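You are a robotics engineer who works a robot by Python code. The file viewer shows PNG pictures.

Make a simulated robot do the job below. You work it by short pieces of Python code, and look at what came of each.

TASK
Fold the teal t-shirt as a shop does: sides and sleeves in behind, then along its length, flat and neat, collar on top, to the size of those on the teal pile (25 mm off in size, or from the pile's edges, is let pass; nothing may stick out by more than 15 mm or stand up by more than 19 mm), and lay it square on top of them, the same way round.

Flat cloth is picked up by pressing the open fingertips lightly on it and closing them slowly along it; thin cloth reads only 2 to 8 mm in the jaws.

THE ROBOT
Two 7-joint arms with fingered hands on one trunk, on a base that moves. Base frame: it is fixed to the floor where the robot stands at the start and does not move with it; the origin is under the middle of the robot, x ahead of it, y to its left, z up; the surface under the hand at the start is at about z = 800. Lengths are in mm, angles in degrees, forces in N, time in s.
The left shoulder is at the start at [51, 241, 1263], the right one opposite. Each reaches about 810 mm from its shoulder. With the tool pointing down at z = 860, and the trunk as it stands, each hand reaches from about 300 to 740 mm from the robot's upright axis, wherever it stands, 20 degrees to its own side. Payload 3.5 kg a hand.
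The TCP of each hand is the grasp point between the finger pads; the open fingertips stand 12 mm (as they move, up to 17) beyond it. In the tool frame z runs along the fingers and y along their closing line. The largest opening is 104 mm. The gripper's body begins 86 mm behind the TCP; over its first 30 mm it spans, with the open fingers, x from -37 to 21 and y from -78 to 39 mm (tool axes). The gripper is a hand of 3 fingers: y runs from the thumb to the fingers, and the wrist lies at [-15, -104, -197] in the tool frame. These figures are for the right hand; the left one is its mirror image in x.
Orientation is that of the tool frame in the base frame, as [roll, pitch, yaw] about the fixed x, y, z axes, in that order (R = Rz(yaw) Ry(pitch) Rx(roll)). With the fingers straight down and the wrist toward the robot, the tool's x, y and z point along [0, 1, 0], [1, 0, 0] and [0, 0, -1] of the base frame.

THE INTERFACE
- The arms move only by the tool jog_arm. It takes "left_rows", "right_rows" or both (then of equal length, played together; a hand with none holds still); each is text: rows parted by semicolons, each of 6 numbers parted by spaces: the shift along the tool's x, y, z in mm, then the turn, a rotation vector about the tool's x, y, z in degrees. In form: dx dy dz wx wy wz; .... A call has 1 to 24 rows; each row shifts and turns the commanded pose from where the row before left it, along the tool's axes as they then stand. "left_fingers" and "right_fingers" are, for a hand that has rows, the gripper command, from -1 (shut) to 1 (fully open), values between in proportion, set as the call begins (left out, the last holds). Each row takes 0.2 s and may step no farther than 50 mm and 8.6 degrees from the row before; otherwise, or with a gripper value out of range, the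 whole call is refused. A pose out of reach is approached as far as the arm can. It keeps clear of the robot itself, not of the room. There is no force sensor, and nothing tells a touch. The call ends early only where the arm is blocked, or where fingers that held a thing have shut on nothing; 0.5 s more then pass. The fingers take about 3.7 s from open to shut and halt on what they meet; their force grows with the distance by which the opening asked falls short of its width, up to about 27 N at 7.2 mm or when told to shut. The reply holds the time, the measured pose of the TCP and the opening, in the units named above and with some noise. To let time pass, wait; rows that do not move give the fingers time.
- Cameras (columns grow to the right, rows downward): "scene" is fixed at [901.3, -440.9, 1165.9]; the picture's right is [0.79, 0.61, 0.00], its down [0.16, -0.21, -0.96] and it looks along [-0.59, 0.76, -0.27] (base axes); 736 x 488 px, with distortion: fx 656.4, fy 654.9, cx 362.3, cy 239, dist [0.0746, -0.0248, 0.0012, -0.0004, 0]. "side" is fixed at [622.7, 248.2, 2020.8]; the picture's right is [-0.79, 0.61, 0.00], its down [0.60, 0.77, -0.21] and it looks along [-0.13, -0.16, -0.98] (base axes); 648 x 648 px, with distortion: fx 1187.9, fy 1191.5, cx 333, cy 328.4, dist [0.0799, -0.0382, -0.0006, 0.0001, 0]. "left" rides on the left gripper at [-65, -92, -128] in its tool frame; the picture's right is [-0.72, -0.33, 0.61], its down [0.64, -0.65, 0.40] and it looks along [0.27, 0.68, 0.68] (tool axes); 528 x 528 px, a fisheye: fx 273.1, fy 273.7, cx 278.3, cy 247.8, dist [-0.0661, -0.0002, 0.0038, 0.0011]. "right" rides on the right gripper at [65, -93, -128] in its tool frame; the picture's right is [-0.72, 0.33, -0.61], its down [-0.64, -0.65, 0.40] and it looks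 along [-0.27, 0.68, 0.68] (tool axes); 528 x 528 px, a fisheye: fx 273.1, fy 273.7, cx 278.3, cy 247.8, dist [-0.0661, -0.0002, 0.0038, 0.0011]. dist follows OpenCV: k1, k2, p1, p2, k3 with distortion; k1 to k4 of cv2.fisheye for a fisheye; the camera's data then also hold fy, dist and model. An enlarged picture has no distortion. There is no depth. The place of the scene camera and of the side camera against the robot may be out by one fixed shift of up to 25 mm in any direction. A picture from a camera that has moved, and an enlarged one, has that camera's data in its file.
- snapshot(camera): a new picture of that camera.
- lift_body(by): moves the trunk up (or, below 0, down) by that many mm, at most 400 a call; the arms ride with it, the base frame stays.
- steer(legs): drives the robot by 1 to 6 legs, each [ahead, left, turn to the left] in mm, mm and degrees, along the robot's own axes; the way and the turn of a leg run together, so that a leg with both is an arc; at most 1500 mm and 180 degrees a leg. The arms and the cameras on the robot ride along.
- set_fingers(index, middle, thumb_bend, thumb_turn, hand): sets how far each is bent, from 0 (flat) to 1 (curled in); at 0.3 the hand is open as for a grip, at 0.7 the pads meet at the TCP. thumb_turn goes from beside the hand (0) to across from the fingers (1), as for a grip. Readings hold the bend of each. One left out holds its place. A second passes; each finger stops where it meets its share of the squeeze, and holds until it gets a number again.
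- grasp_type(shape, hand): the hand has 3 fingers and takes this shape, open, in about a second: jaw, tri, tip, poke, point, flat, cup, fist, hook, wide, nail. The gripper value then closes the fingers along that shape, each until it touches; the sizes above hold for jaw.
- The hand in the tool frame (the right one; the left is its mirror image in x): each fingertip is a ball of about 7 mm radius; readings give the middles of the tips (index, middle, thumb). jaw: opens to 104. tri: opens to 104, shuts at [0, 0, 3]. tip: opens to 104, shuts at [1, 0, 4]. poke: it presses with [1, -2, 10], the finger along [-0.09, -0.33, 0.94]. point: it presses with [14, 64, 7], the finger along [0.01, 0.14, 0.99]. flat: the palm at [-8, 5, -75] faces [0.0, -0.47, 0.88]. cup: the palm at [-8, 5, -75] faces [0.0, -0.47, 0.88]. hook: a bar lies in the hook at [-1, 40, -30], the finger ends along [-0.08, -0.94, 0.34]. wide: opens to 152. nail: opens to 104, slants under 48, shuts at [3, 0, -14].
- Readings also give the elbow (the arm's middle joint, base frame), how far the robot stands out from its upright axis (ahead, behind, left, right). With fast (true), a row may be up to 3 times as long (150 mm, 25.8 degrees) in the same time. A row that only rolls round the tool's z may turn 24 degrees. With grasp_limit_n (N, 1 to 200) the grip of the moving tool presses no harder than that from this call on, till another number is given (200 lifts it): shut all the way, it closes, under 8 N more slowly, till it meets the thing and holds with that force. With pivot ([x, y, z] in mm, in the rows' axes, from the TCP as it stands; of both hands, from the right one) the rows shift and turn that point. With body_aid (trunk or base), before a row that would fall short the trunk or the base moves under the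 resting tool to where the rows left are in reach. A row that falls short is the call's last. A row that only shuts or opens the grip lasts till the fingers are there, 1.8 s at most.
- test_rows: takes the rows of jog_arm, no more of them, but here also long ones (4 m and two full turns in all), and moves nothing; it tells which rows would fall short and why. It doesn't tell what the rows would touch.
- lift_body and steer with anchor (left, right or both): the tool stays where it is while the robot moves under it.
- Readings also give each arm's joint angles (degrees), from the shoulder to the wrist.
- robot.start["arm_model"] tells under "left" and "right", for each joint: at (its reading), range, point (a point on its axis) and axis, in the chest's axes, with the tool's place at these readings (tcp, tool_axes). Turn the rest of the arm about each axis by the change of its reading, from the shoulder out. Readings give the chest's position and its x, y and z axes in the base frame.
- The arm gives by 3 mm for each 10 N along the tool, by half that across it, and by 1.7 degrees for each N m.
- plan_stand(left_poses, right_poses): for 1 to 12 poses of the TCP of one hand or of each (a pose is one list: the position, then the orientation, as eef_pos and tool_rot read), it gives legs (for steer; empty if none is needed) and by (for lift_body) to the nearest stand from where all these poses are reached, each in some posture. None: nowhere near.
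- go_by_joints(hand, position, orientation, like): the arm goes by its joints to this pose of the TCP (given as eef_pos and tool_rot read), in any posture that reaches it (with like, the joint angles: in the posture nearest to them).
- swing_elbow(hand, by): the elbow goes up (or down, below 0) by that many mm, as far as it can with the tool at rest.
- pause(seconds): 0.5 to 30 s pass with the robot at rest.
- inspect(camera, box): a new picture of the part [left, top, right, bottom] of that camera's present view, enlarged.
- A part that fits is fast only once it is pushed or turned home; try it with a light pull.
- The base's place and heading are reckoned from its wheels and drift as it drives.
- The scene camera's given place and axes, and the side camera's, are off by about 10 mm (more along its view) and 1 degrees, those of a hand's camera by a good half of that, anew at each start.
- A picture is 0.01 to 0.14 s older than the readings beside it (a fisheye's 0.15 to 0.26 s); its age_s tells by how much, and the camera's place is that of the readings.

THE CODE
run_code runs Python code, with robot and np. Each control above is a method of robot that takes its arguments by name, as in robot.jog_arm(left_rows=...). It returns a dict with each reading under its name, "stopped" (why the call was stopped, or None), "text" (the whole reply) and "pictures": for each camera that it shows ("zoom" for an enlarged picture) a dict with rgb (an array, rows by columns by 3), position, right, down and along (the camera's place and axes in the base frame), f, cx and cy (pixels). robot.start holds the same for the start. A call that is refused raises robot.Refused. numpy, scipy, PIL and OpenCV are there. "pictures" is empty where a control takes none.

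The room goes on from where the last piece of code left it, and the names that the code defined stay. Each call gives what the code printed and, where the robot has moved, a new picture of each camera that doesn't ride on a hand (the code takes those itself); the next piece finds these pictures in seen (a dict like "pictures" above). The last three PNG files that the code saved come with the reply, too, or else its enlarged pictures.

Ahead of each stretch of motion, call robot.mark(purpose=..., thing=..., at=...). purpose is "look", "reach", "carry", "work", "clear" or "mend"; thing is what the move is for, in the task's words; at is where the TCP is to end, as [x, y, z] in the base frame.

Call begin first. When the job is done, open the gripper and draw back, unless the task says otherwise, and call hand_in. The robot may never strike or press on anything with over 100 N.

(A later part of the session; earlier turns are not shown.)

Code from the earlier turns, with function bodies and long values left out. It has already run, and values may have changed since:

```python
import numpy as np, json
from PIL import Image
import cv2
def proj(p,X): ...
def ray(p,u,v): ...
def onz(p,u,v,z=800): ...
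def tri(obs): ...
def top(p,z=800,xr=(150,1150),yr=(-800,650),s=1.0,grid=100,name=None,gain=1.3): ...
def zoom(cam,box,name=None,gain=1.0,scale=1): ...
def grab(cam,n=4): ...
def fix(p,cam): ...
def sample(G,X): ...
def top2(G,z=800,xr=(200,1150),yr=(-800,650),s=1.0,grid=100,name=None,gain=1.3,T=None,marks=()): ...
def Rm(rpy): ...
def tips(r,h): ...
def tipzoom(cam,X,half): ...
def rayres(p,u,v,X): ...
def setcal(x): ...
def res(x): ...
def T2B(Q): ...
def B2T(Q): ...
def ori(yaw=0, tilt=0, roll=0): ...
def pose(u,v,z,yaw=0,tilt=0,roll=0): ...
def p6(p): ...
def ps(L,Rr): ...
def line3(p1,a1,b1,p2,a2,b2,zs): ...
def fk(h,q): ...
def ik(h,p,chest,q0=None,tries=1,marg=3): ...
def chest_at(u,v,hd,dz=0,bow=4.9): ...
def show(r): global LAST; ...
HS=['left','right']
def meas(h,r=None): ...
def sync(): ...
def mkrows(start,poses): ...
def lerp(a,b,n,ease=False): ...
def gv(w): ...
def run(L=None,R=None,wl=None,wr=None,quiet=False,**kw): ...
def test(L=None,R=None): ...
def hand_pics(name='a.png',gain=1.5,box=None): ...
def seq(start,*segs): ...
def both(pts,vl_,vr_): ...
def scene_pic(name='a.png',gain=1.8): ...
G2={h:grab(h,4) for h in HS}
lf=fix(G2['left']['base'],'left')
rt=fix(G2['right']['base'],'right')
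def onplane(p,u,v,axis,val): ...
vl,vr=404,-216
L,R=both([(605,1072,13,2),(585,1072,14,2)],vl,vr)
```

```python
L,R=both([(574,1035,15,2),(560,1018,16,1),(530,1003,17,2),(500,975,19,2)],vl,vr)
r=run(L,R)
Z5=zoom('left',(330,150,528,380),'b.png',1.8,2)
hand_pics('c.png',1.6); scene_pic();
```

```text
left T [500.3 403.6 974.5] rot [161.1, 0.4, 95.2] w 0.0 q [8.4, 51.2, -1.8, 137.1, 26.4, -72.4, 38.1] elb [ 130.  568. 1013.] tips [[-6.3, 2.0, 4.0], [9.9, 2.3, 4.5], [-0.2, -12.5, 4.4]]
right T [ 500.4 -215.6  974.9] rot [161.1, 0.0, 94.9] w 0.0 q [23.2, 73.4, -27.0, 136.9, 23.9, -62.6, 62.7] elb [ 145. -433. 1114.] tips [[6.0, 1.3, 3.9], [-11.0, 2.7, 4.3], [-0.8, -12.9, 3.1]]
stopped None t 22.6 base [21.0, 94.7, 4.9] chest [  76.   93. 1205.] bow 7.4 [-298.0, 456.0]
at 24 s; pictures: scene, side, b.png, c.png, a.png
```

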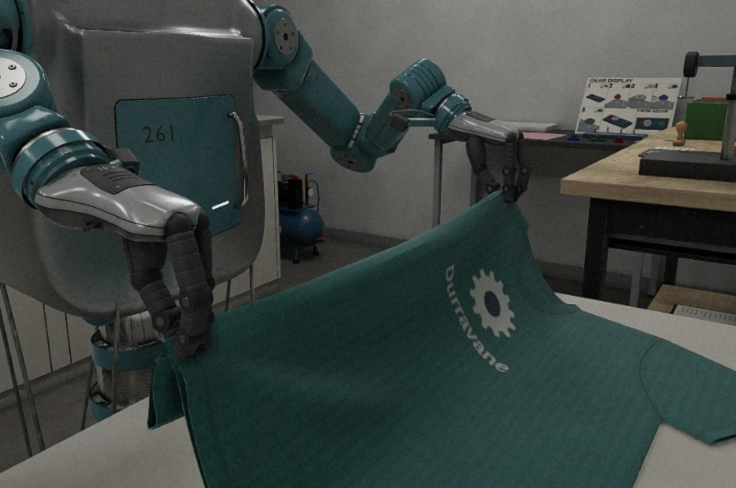

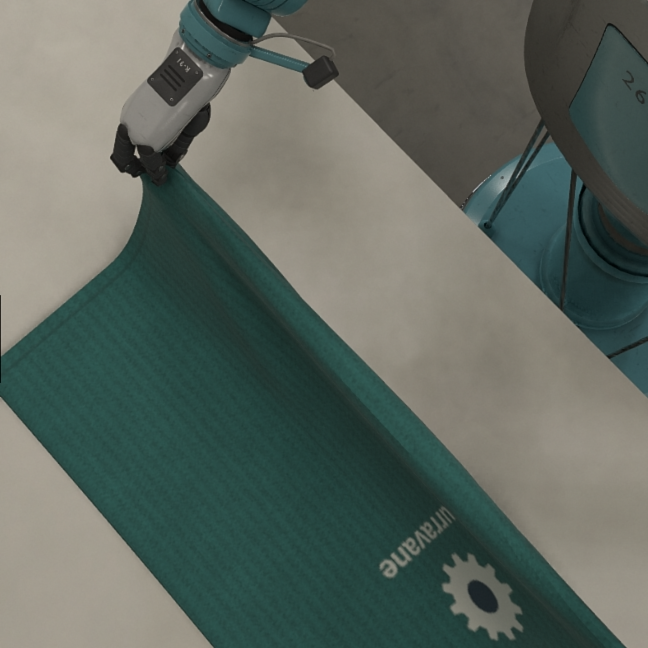

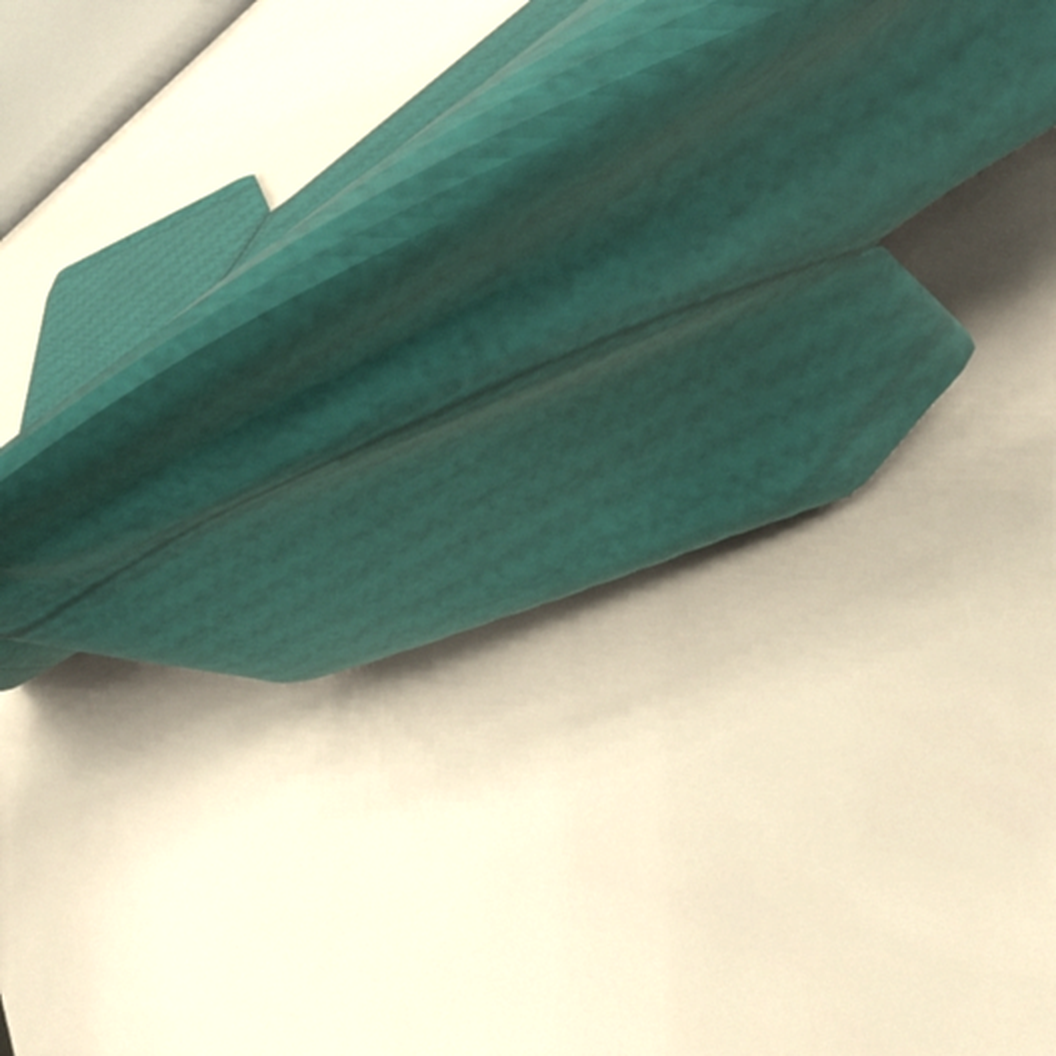

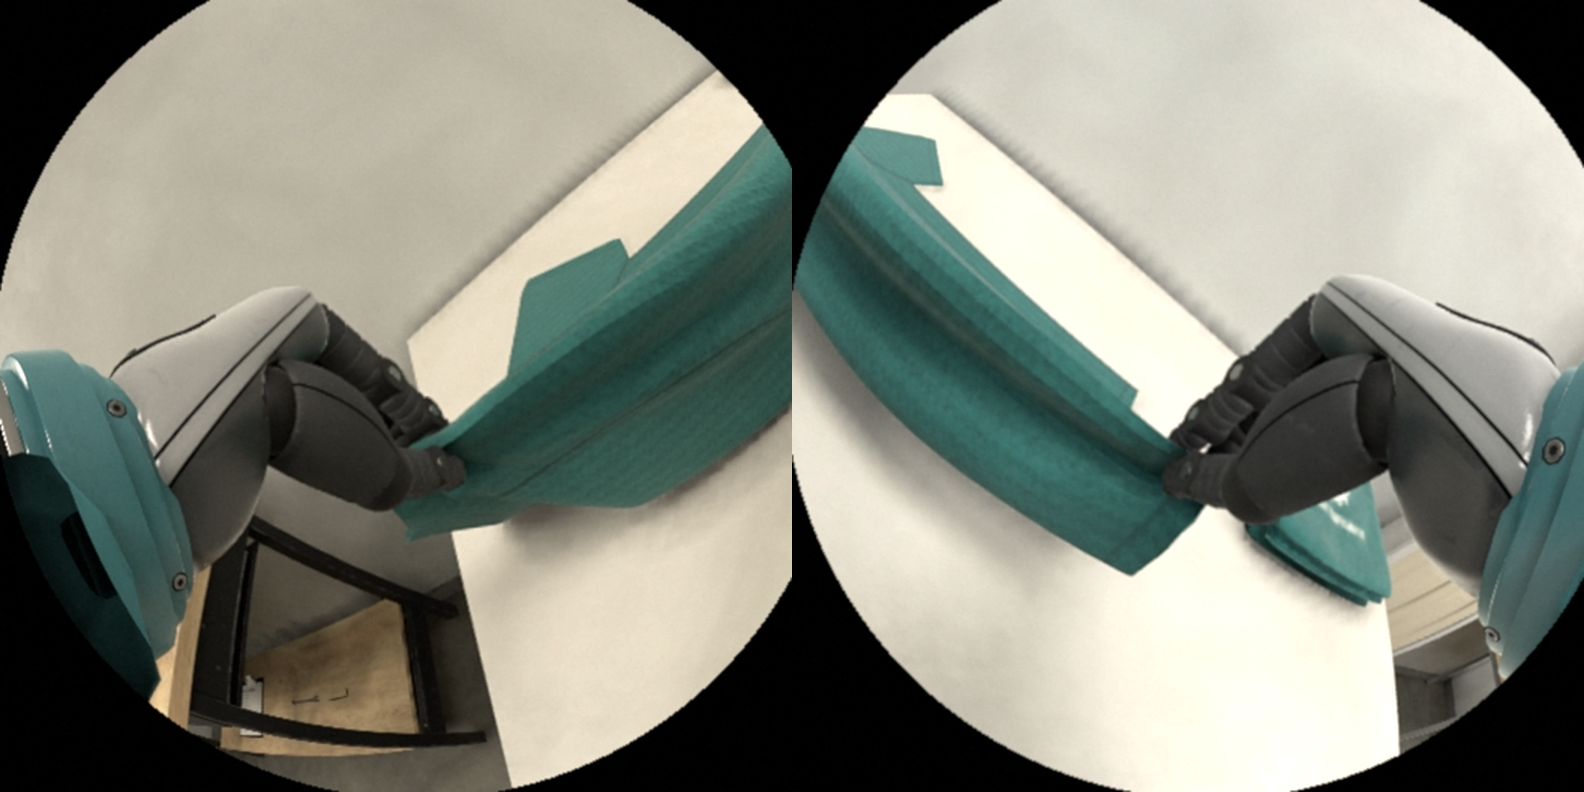

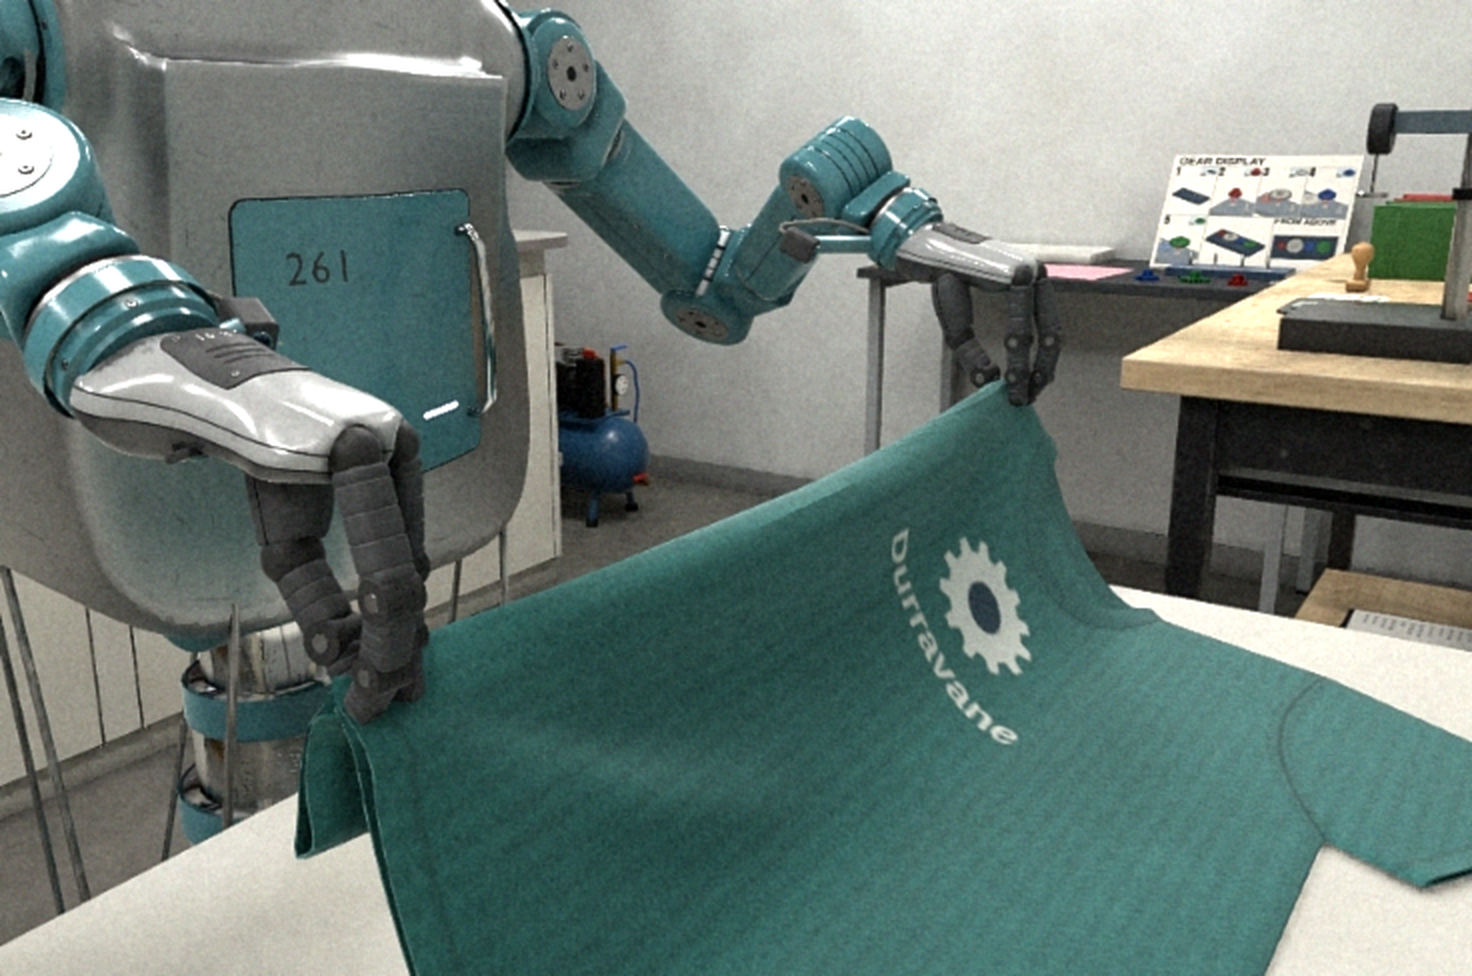

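```python
L,R=both([(460,928,20,3),(445,898,21,2),(415,880,23,2),(395,862,25,2),(365,830,30,3),(355,820,32,2)],vl,vr)
test(L,R)
r=run(L[:9],R[:9])
hand_pics('c.png',1.6); scene_pic();
```

```text
every row is in reach
left fingertips at the last pose, as now bent (base frame): [[322.0, 428.0, 817.0], [322.0, 444.0, 817.0], [309.0, 433.0, 809.0]]
right fingertips at the last pose, as now bent (base frame): [[375.0, -177.0, 817.0], [377.0, -194.0, 818.0], [364.0, -185.0, 810.0]]
left T [395.6 403.3 860.7] rot [155.3, 0.1, 95.1] w 0.0 q [-35.0, 35.4, 7.3, 140.0, -1.6, -38.5, 37.4] elb [ -46.  512. 1002.] tips [[-6.3, 2.0, 4.0], [9.9, 2.3, 4.5], [-0.2, -12.5, 4.4]]
right T [ 394.8 -216.2  862.2] rot [155.1, 0.3, 95.2] w 0.0 q [-16.8, 79.8, -31.4, 140.2, -33.9, -56.0, 100.4] elb [  88. -442. 1129.] tips [[6.0, 1.3, 3.9], [-11.0, 2.7, 4.3], [-0.8, -12.9, 3.1]]
stopped None t 25.9 base [20.9, 94.7, 4.9] chest [  76.   93. 1204.] bow 7.4 [-298.0, 456.0]
at 27 s; pictures: scene, side, c.png, a.png
```

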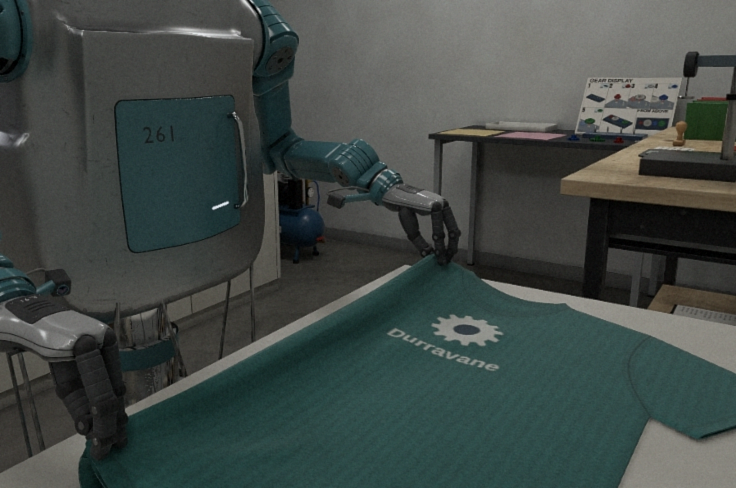

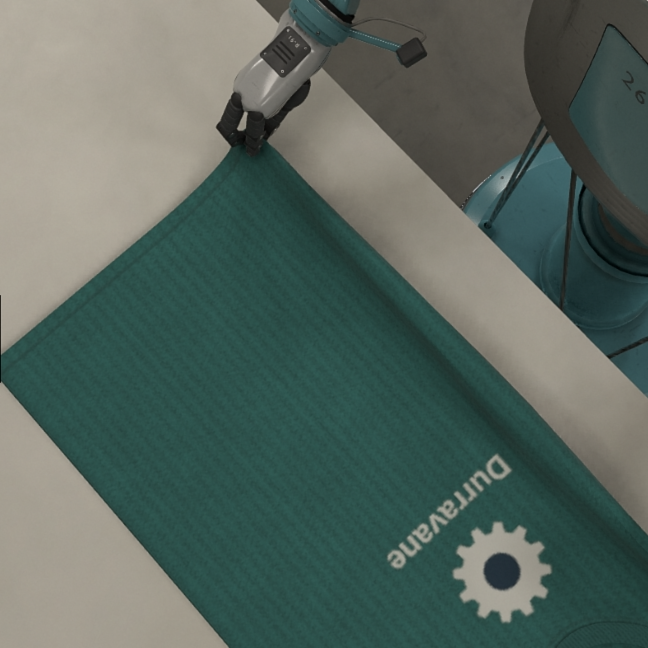

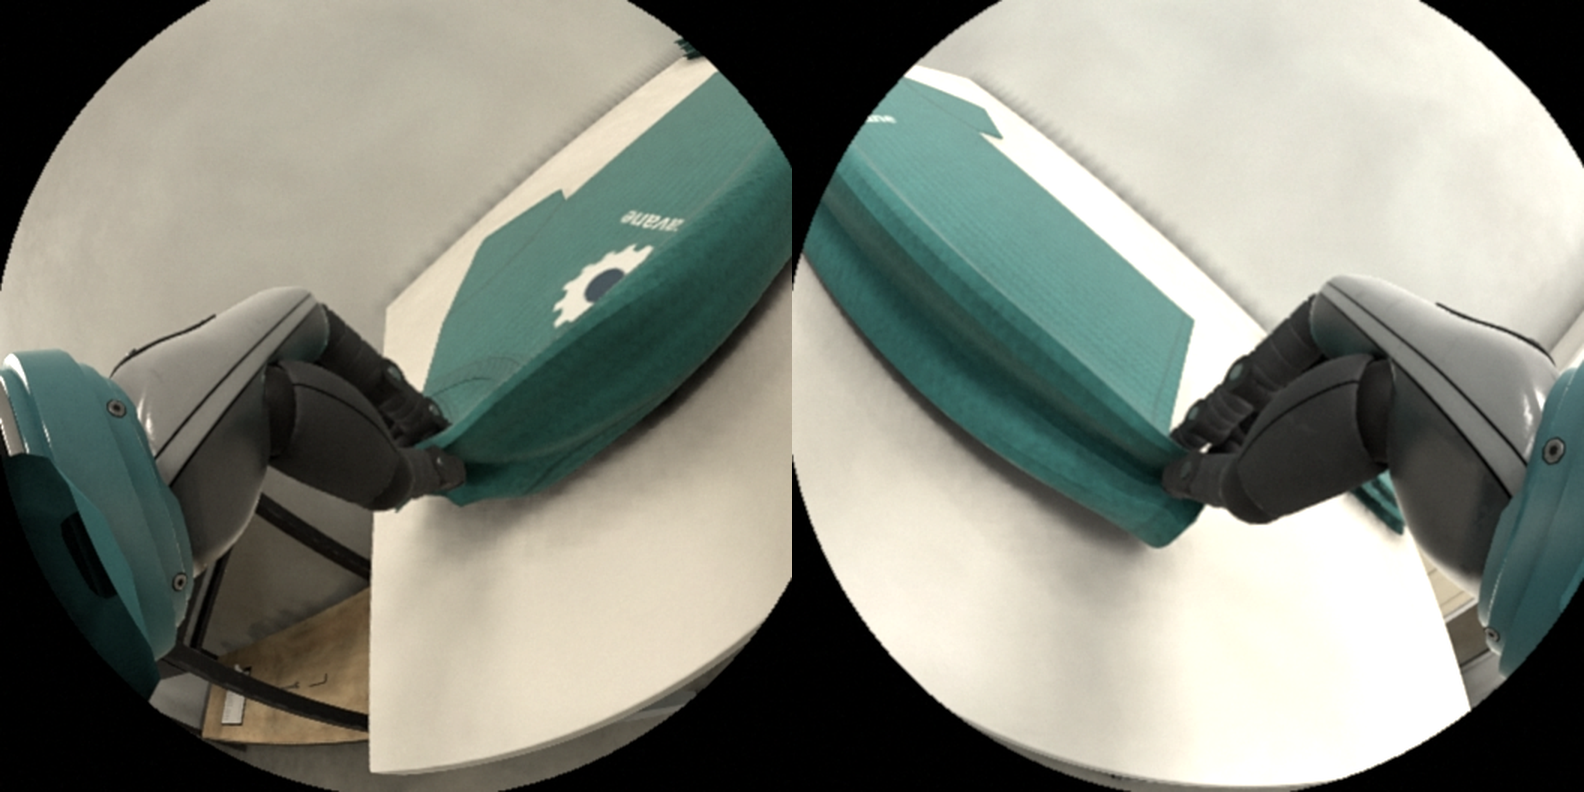

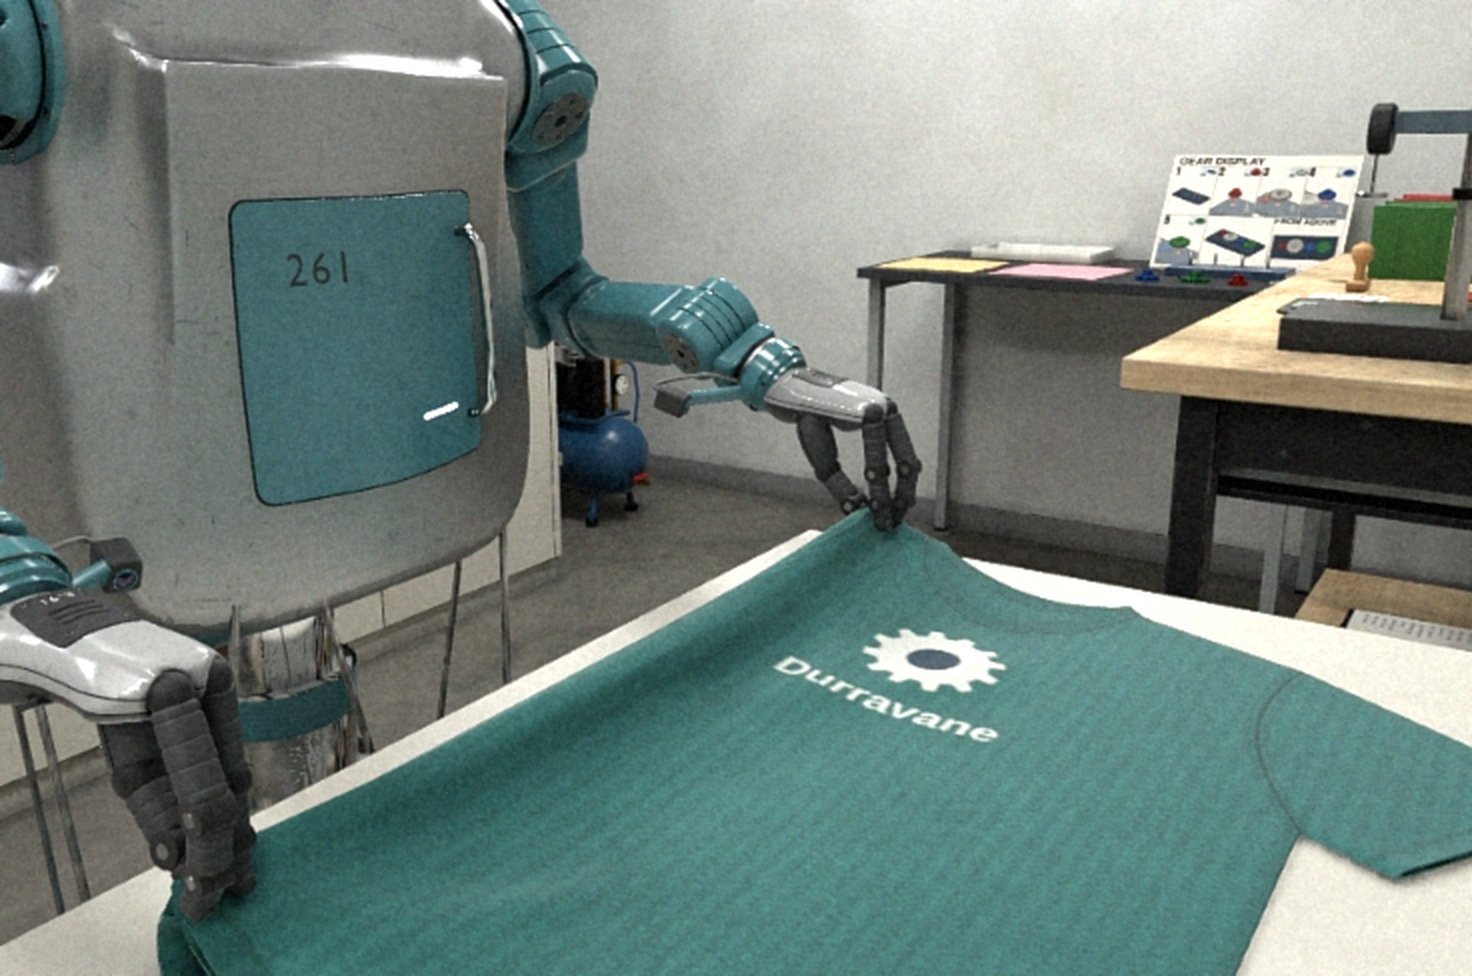

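```python
vl,vr=403,-215
L,R=both([(365,834,30,3),(352,826,32,2)],vl,vr)
r=run(L,R,quiet=True)
robot.mark(purpose='clear',thing='teal t-shirt, near fold',at=[float(a) for a in T2B([325,403,880])])
L,R=both([(351,829,32,2),(349,833,32,3),(340,842,32,2),(325,880,26,3)],vl,vr)
test(L,R)
r=run(L,R,wl=30,wr=30)
hand_pics('c.png',1.6); scene_pic();
G3={c:grab(c,2) for c in ['side']}
top2(G3['side'],z=808,xr=(250,950),yr=(-300,520),s=1.5,grid=50,T=T2B,name='b.png');
```

```text
left hand would fall short: row 10 (row 10: joint 4 at its end (1 is at the shoulder); short by 14.0 mm and 2.0 degrees; the last pose is in reach with the trunk moved by 50.0 mm; with body_aid the robot looks for a place from which the rows are in reach)
right hand would fall short: row 9, 10 (row 9: joint 4 at its end (1 is at the shoulder); short by 4.0 mm and 1.0 degrees; the last pose is in reach with the trunk moved by 50.0 mm; with body_aid the robot looks for a place from which the rows are in reach)
left fingertips at the last pose, as now bent (base frame): [[292.0, 423.0, 877.0], [292.0, 440.0, 876.0], [278.0, 429.0, 870.0]]
right fingertips at the last pose, as now bent (base frame): [[345.0, -178.0, 877.0], [348.0, -196.0, 877.0], [333.0, -186.0, 871.0]]
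left T [331.4 402.8 863.9] rot [151.4, 0.2, 95.0] w 32.2 q [-53.0, 25.2, 13.3, 143.7, -9.0, -21.7, 36.7] elb [-124.  469. 1044.] tips [[-5.8, 22.1, 4.9], [11.6, 21.7, 4.0], [0.5, -23.1, 2.5]]
right T [ 331.  -215.6  863.7] rot [151.7, 0.1, 95.1] w 30.2 q [-33.3, 85.3, -34.3, 144.0, -56.9, -66.6, 114.7] elb [  85. -446. 1155.] tips [[5.6, 21.3, 3.4], [-10.7, 22.0, 3.9], [0.1, -22.9, 2.6]]
stopped None t 30.5 base [20.9, 94.7, 4.9] chest [  76.   93. 1204.] bow 7.4 [-298.0, 456.0]
at 30 s; pictures: scene, side, c.png, a.png, b.png
```

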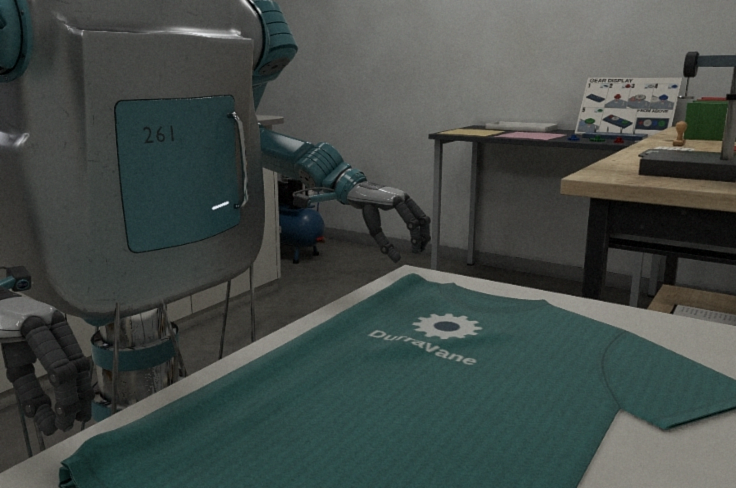

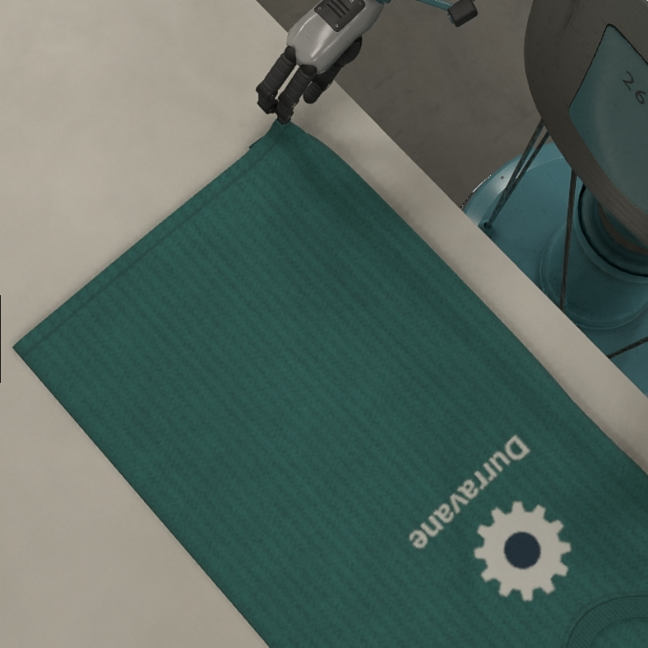

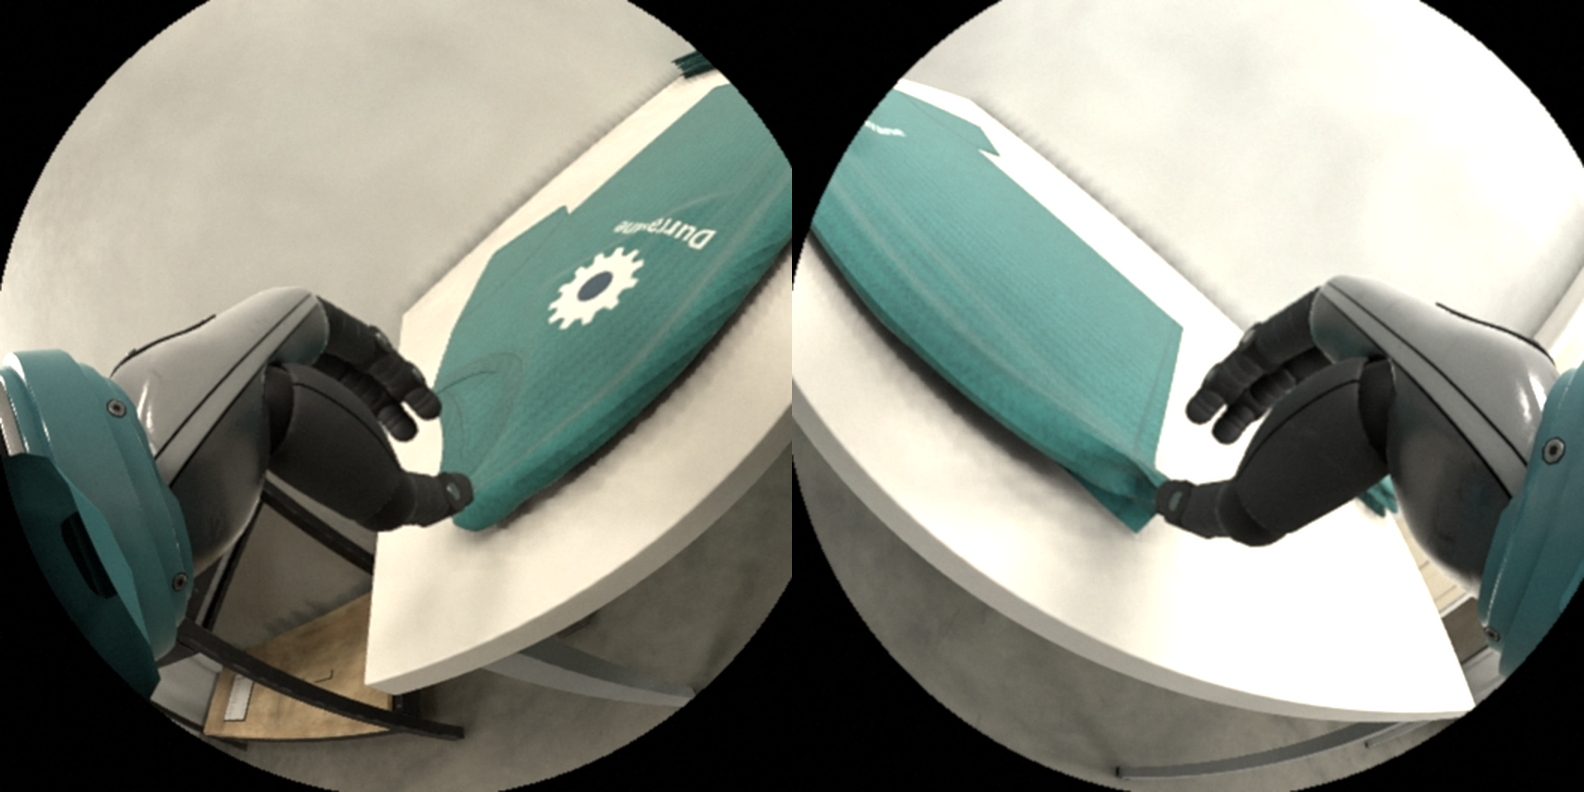

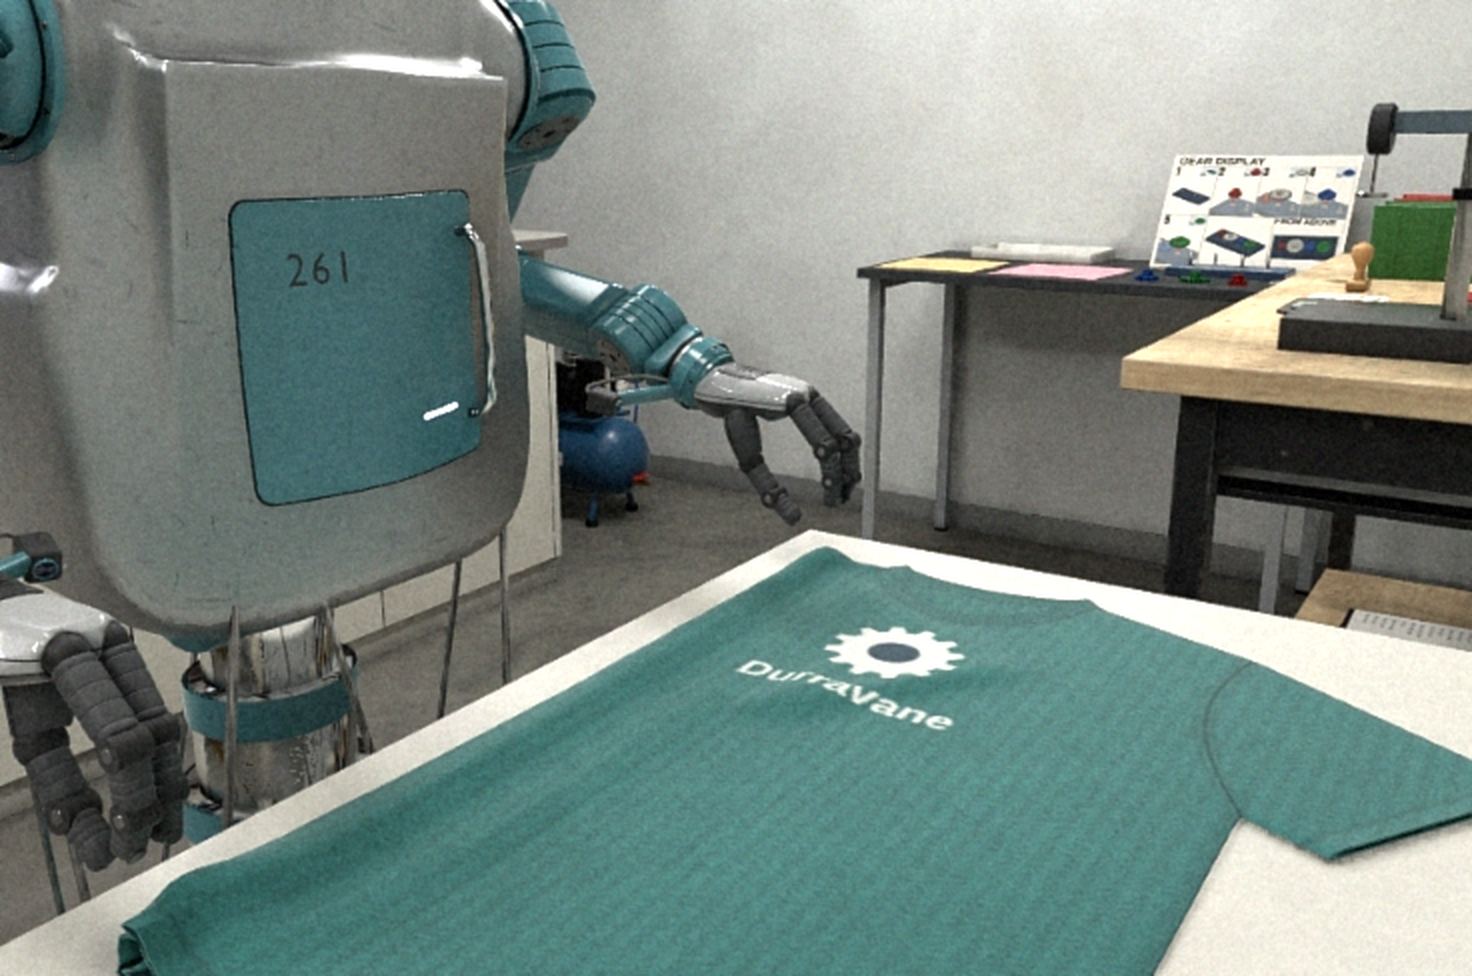

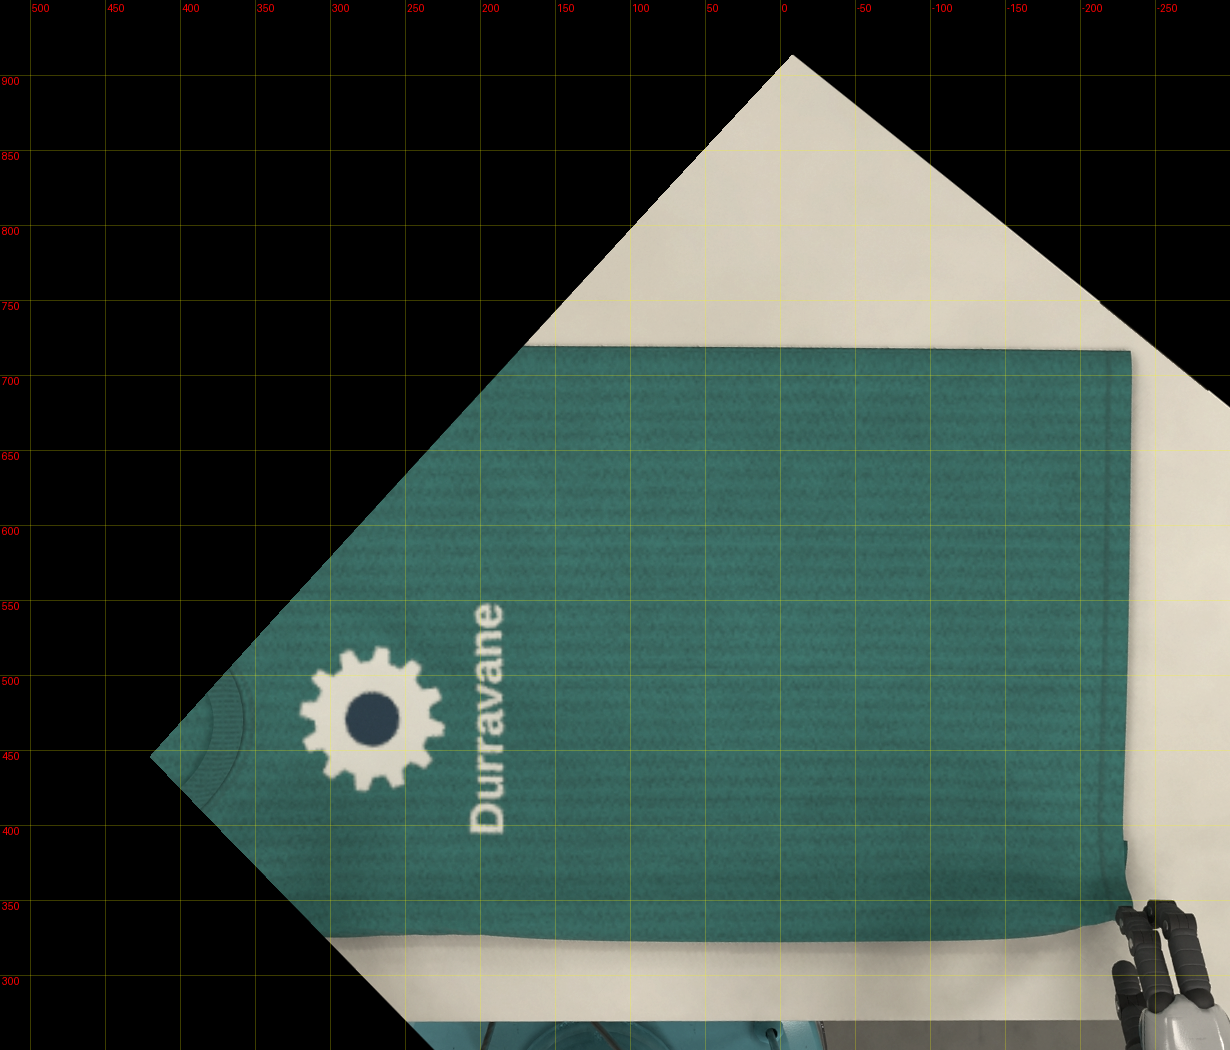

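```python
sync()
zoom('scene',(30,410,150,488),'a.png',2.6,2)
zoom('right',(150,260,290,380),'b.png',1.5,2)
zoom('side',(230,90,350,210),'c.png',1.8,1);
```

```text
at 30 s; pictures: a.png, b.png, c.png
```

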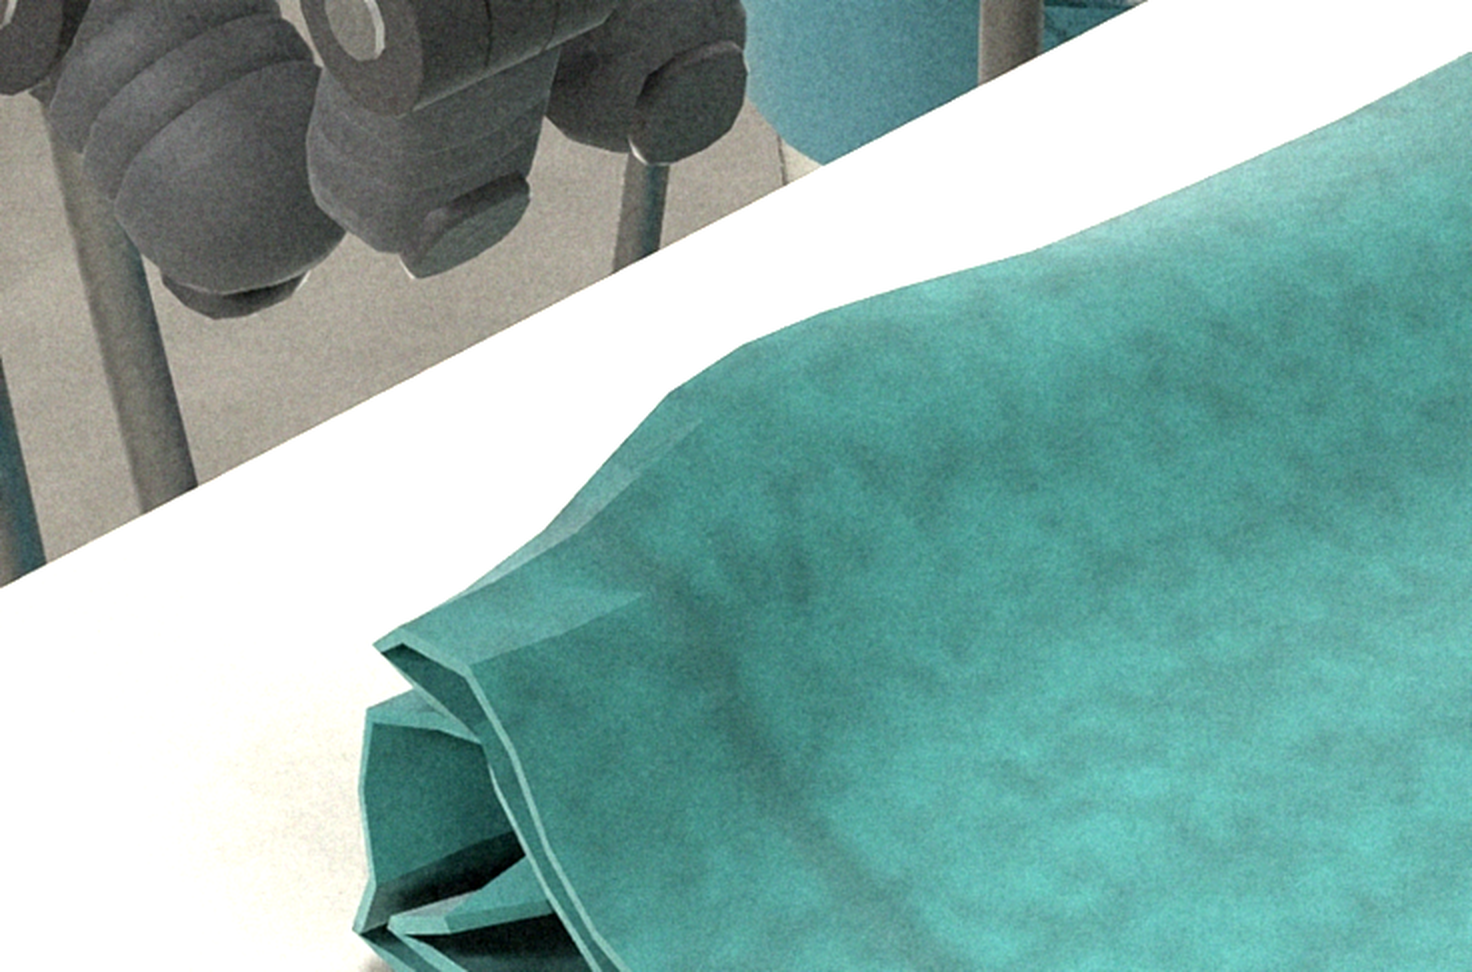

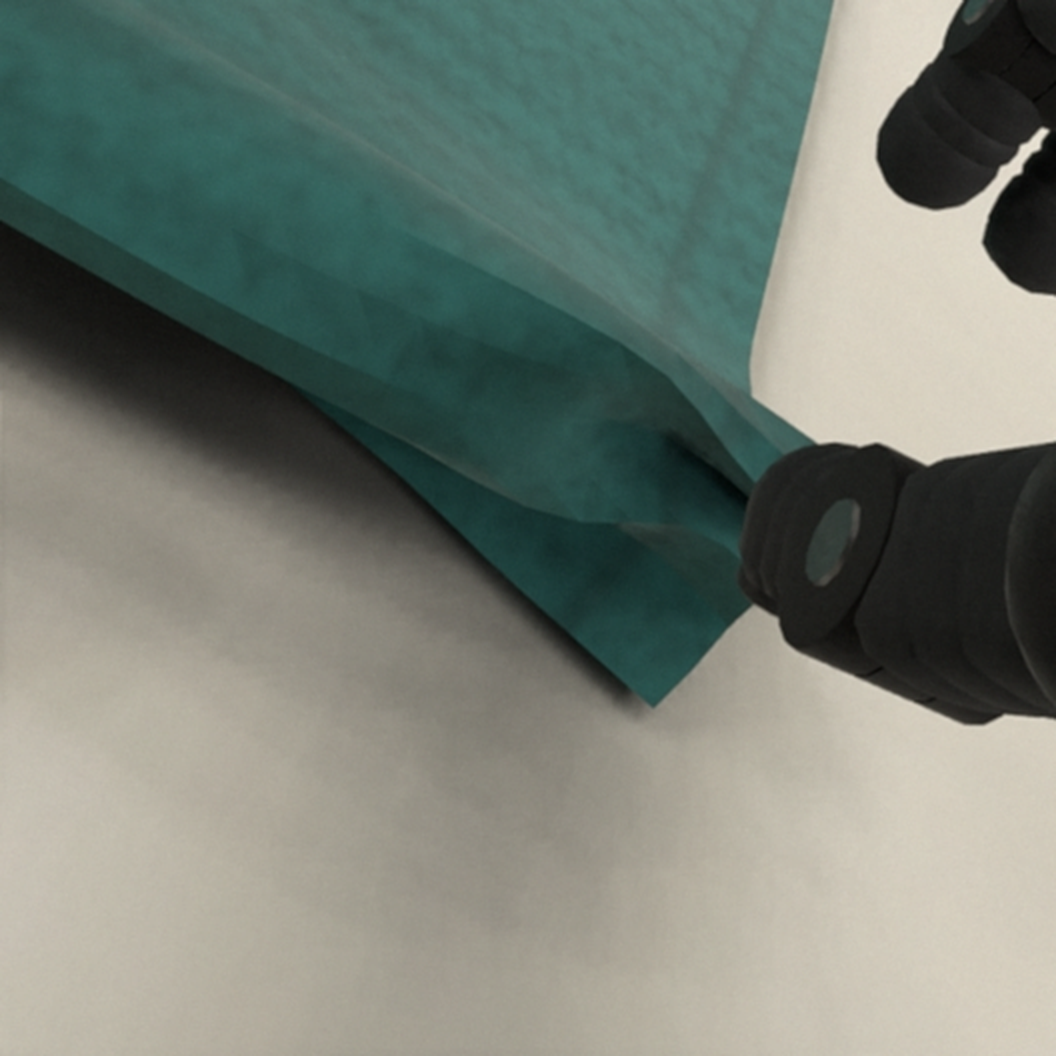

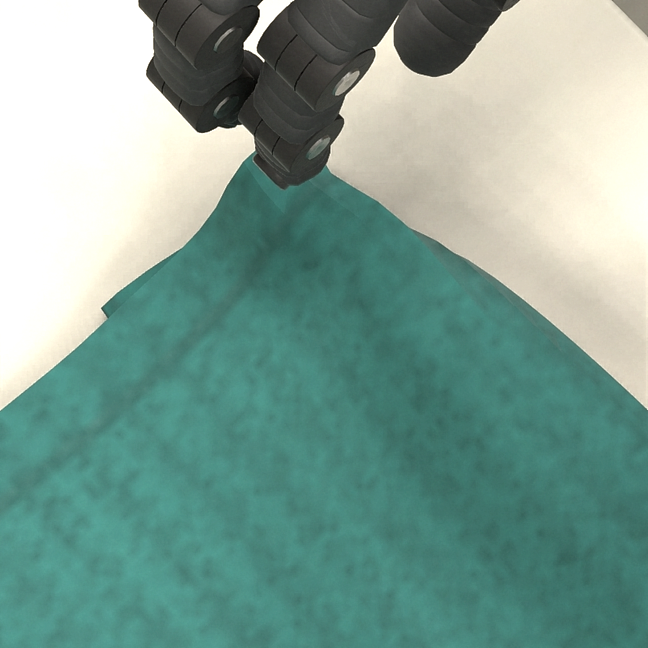

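```python
scp=fix(robot.snapshot(camera='scene')['pictures']['scene'],'scene')
def greenmask(rgb):
    a=rgb.astype(float); return (a[...,1]>a[...,0]*1.25)&(a[...,1]>25)
m=greenmask(cv2.GaussianBlur(scp['rgb'],(3,3),0))
for col in range(70,420,25):
    rows=np.where(m[:,col])[0]; 
    # topmost row of the lowest long green run
    r_=rows[-1]
    while r_-1>=0 and m[max(r_-3,0):r_,col].any(): r_-=1
    print(col,r_,onplane(scp,col,r_,0,338),onplane(scp,col,r_,0,345))
zoom('left',(270,200,480,380),'a.png',1.6,2)
zoom('scene',(330,255,530,380),'b.png',2.0,2);
```

```text
70 481 [ 338.  -218.3  805.3] [ 345.  -222.4  810.4]
95 436 [ 338.  -190.5  834.7] [ 345.  -195.1  839.4]
120 428 [ 338.  -164.5  829.3] [ 345.  -169.5  834. ]
145 417 [ 338.  -136.1  826.6] [ 345.  -141.5  831.4]
170 404 [ 338.  -105.   825.8] [ 345.  -110.9  830.6]
195 392 [338.  -71.4 823.8] [345.  -77.6 828.7]
220 379 [338.  -34.5 822.9] [345.  -41.3 827.7]
245 366 [338.    5.8 821.9] [345.   -1.5 826.8]
270 353 [338.   50.2 820.8] [345.   42.2 825.7]
295 339 [338.   99.2 821. ] [345.   90.5 825.9]
320 325 [338.  153.5 821.2] [345.  144.  826.1]
345 311 [338.  213.8 821.5] [345.  203.5 826.4]
370 337 [338.  281.9 756.5] [345.  270.6 762.3]
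395 340 [338.  360.  722.5] [345.  347.6 728.8]
at 30 s; pictures: a.png, b.png
```

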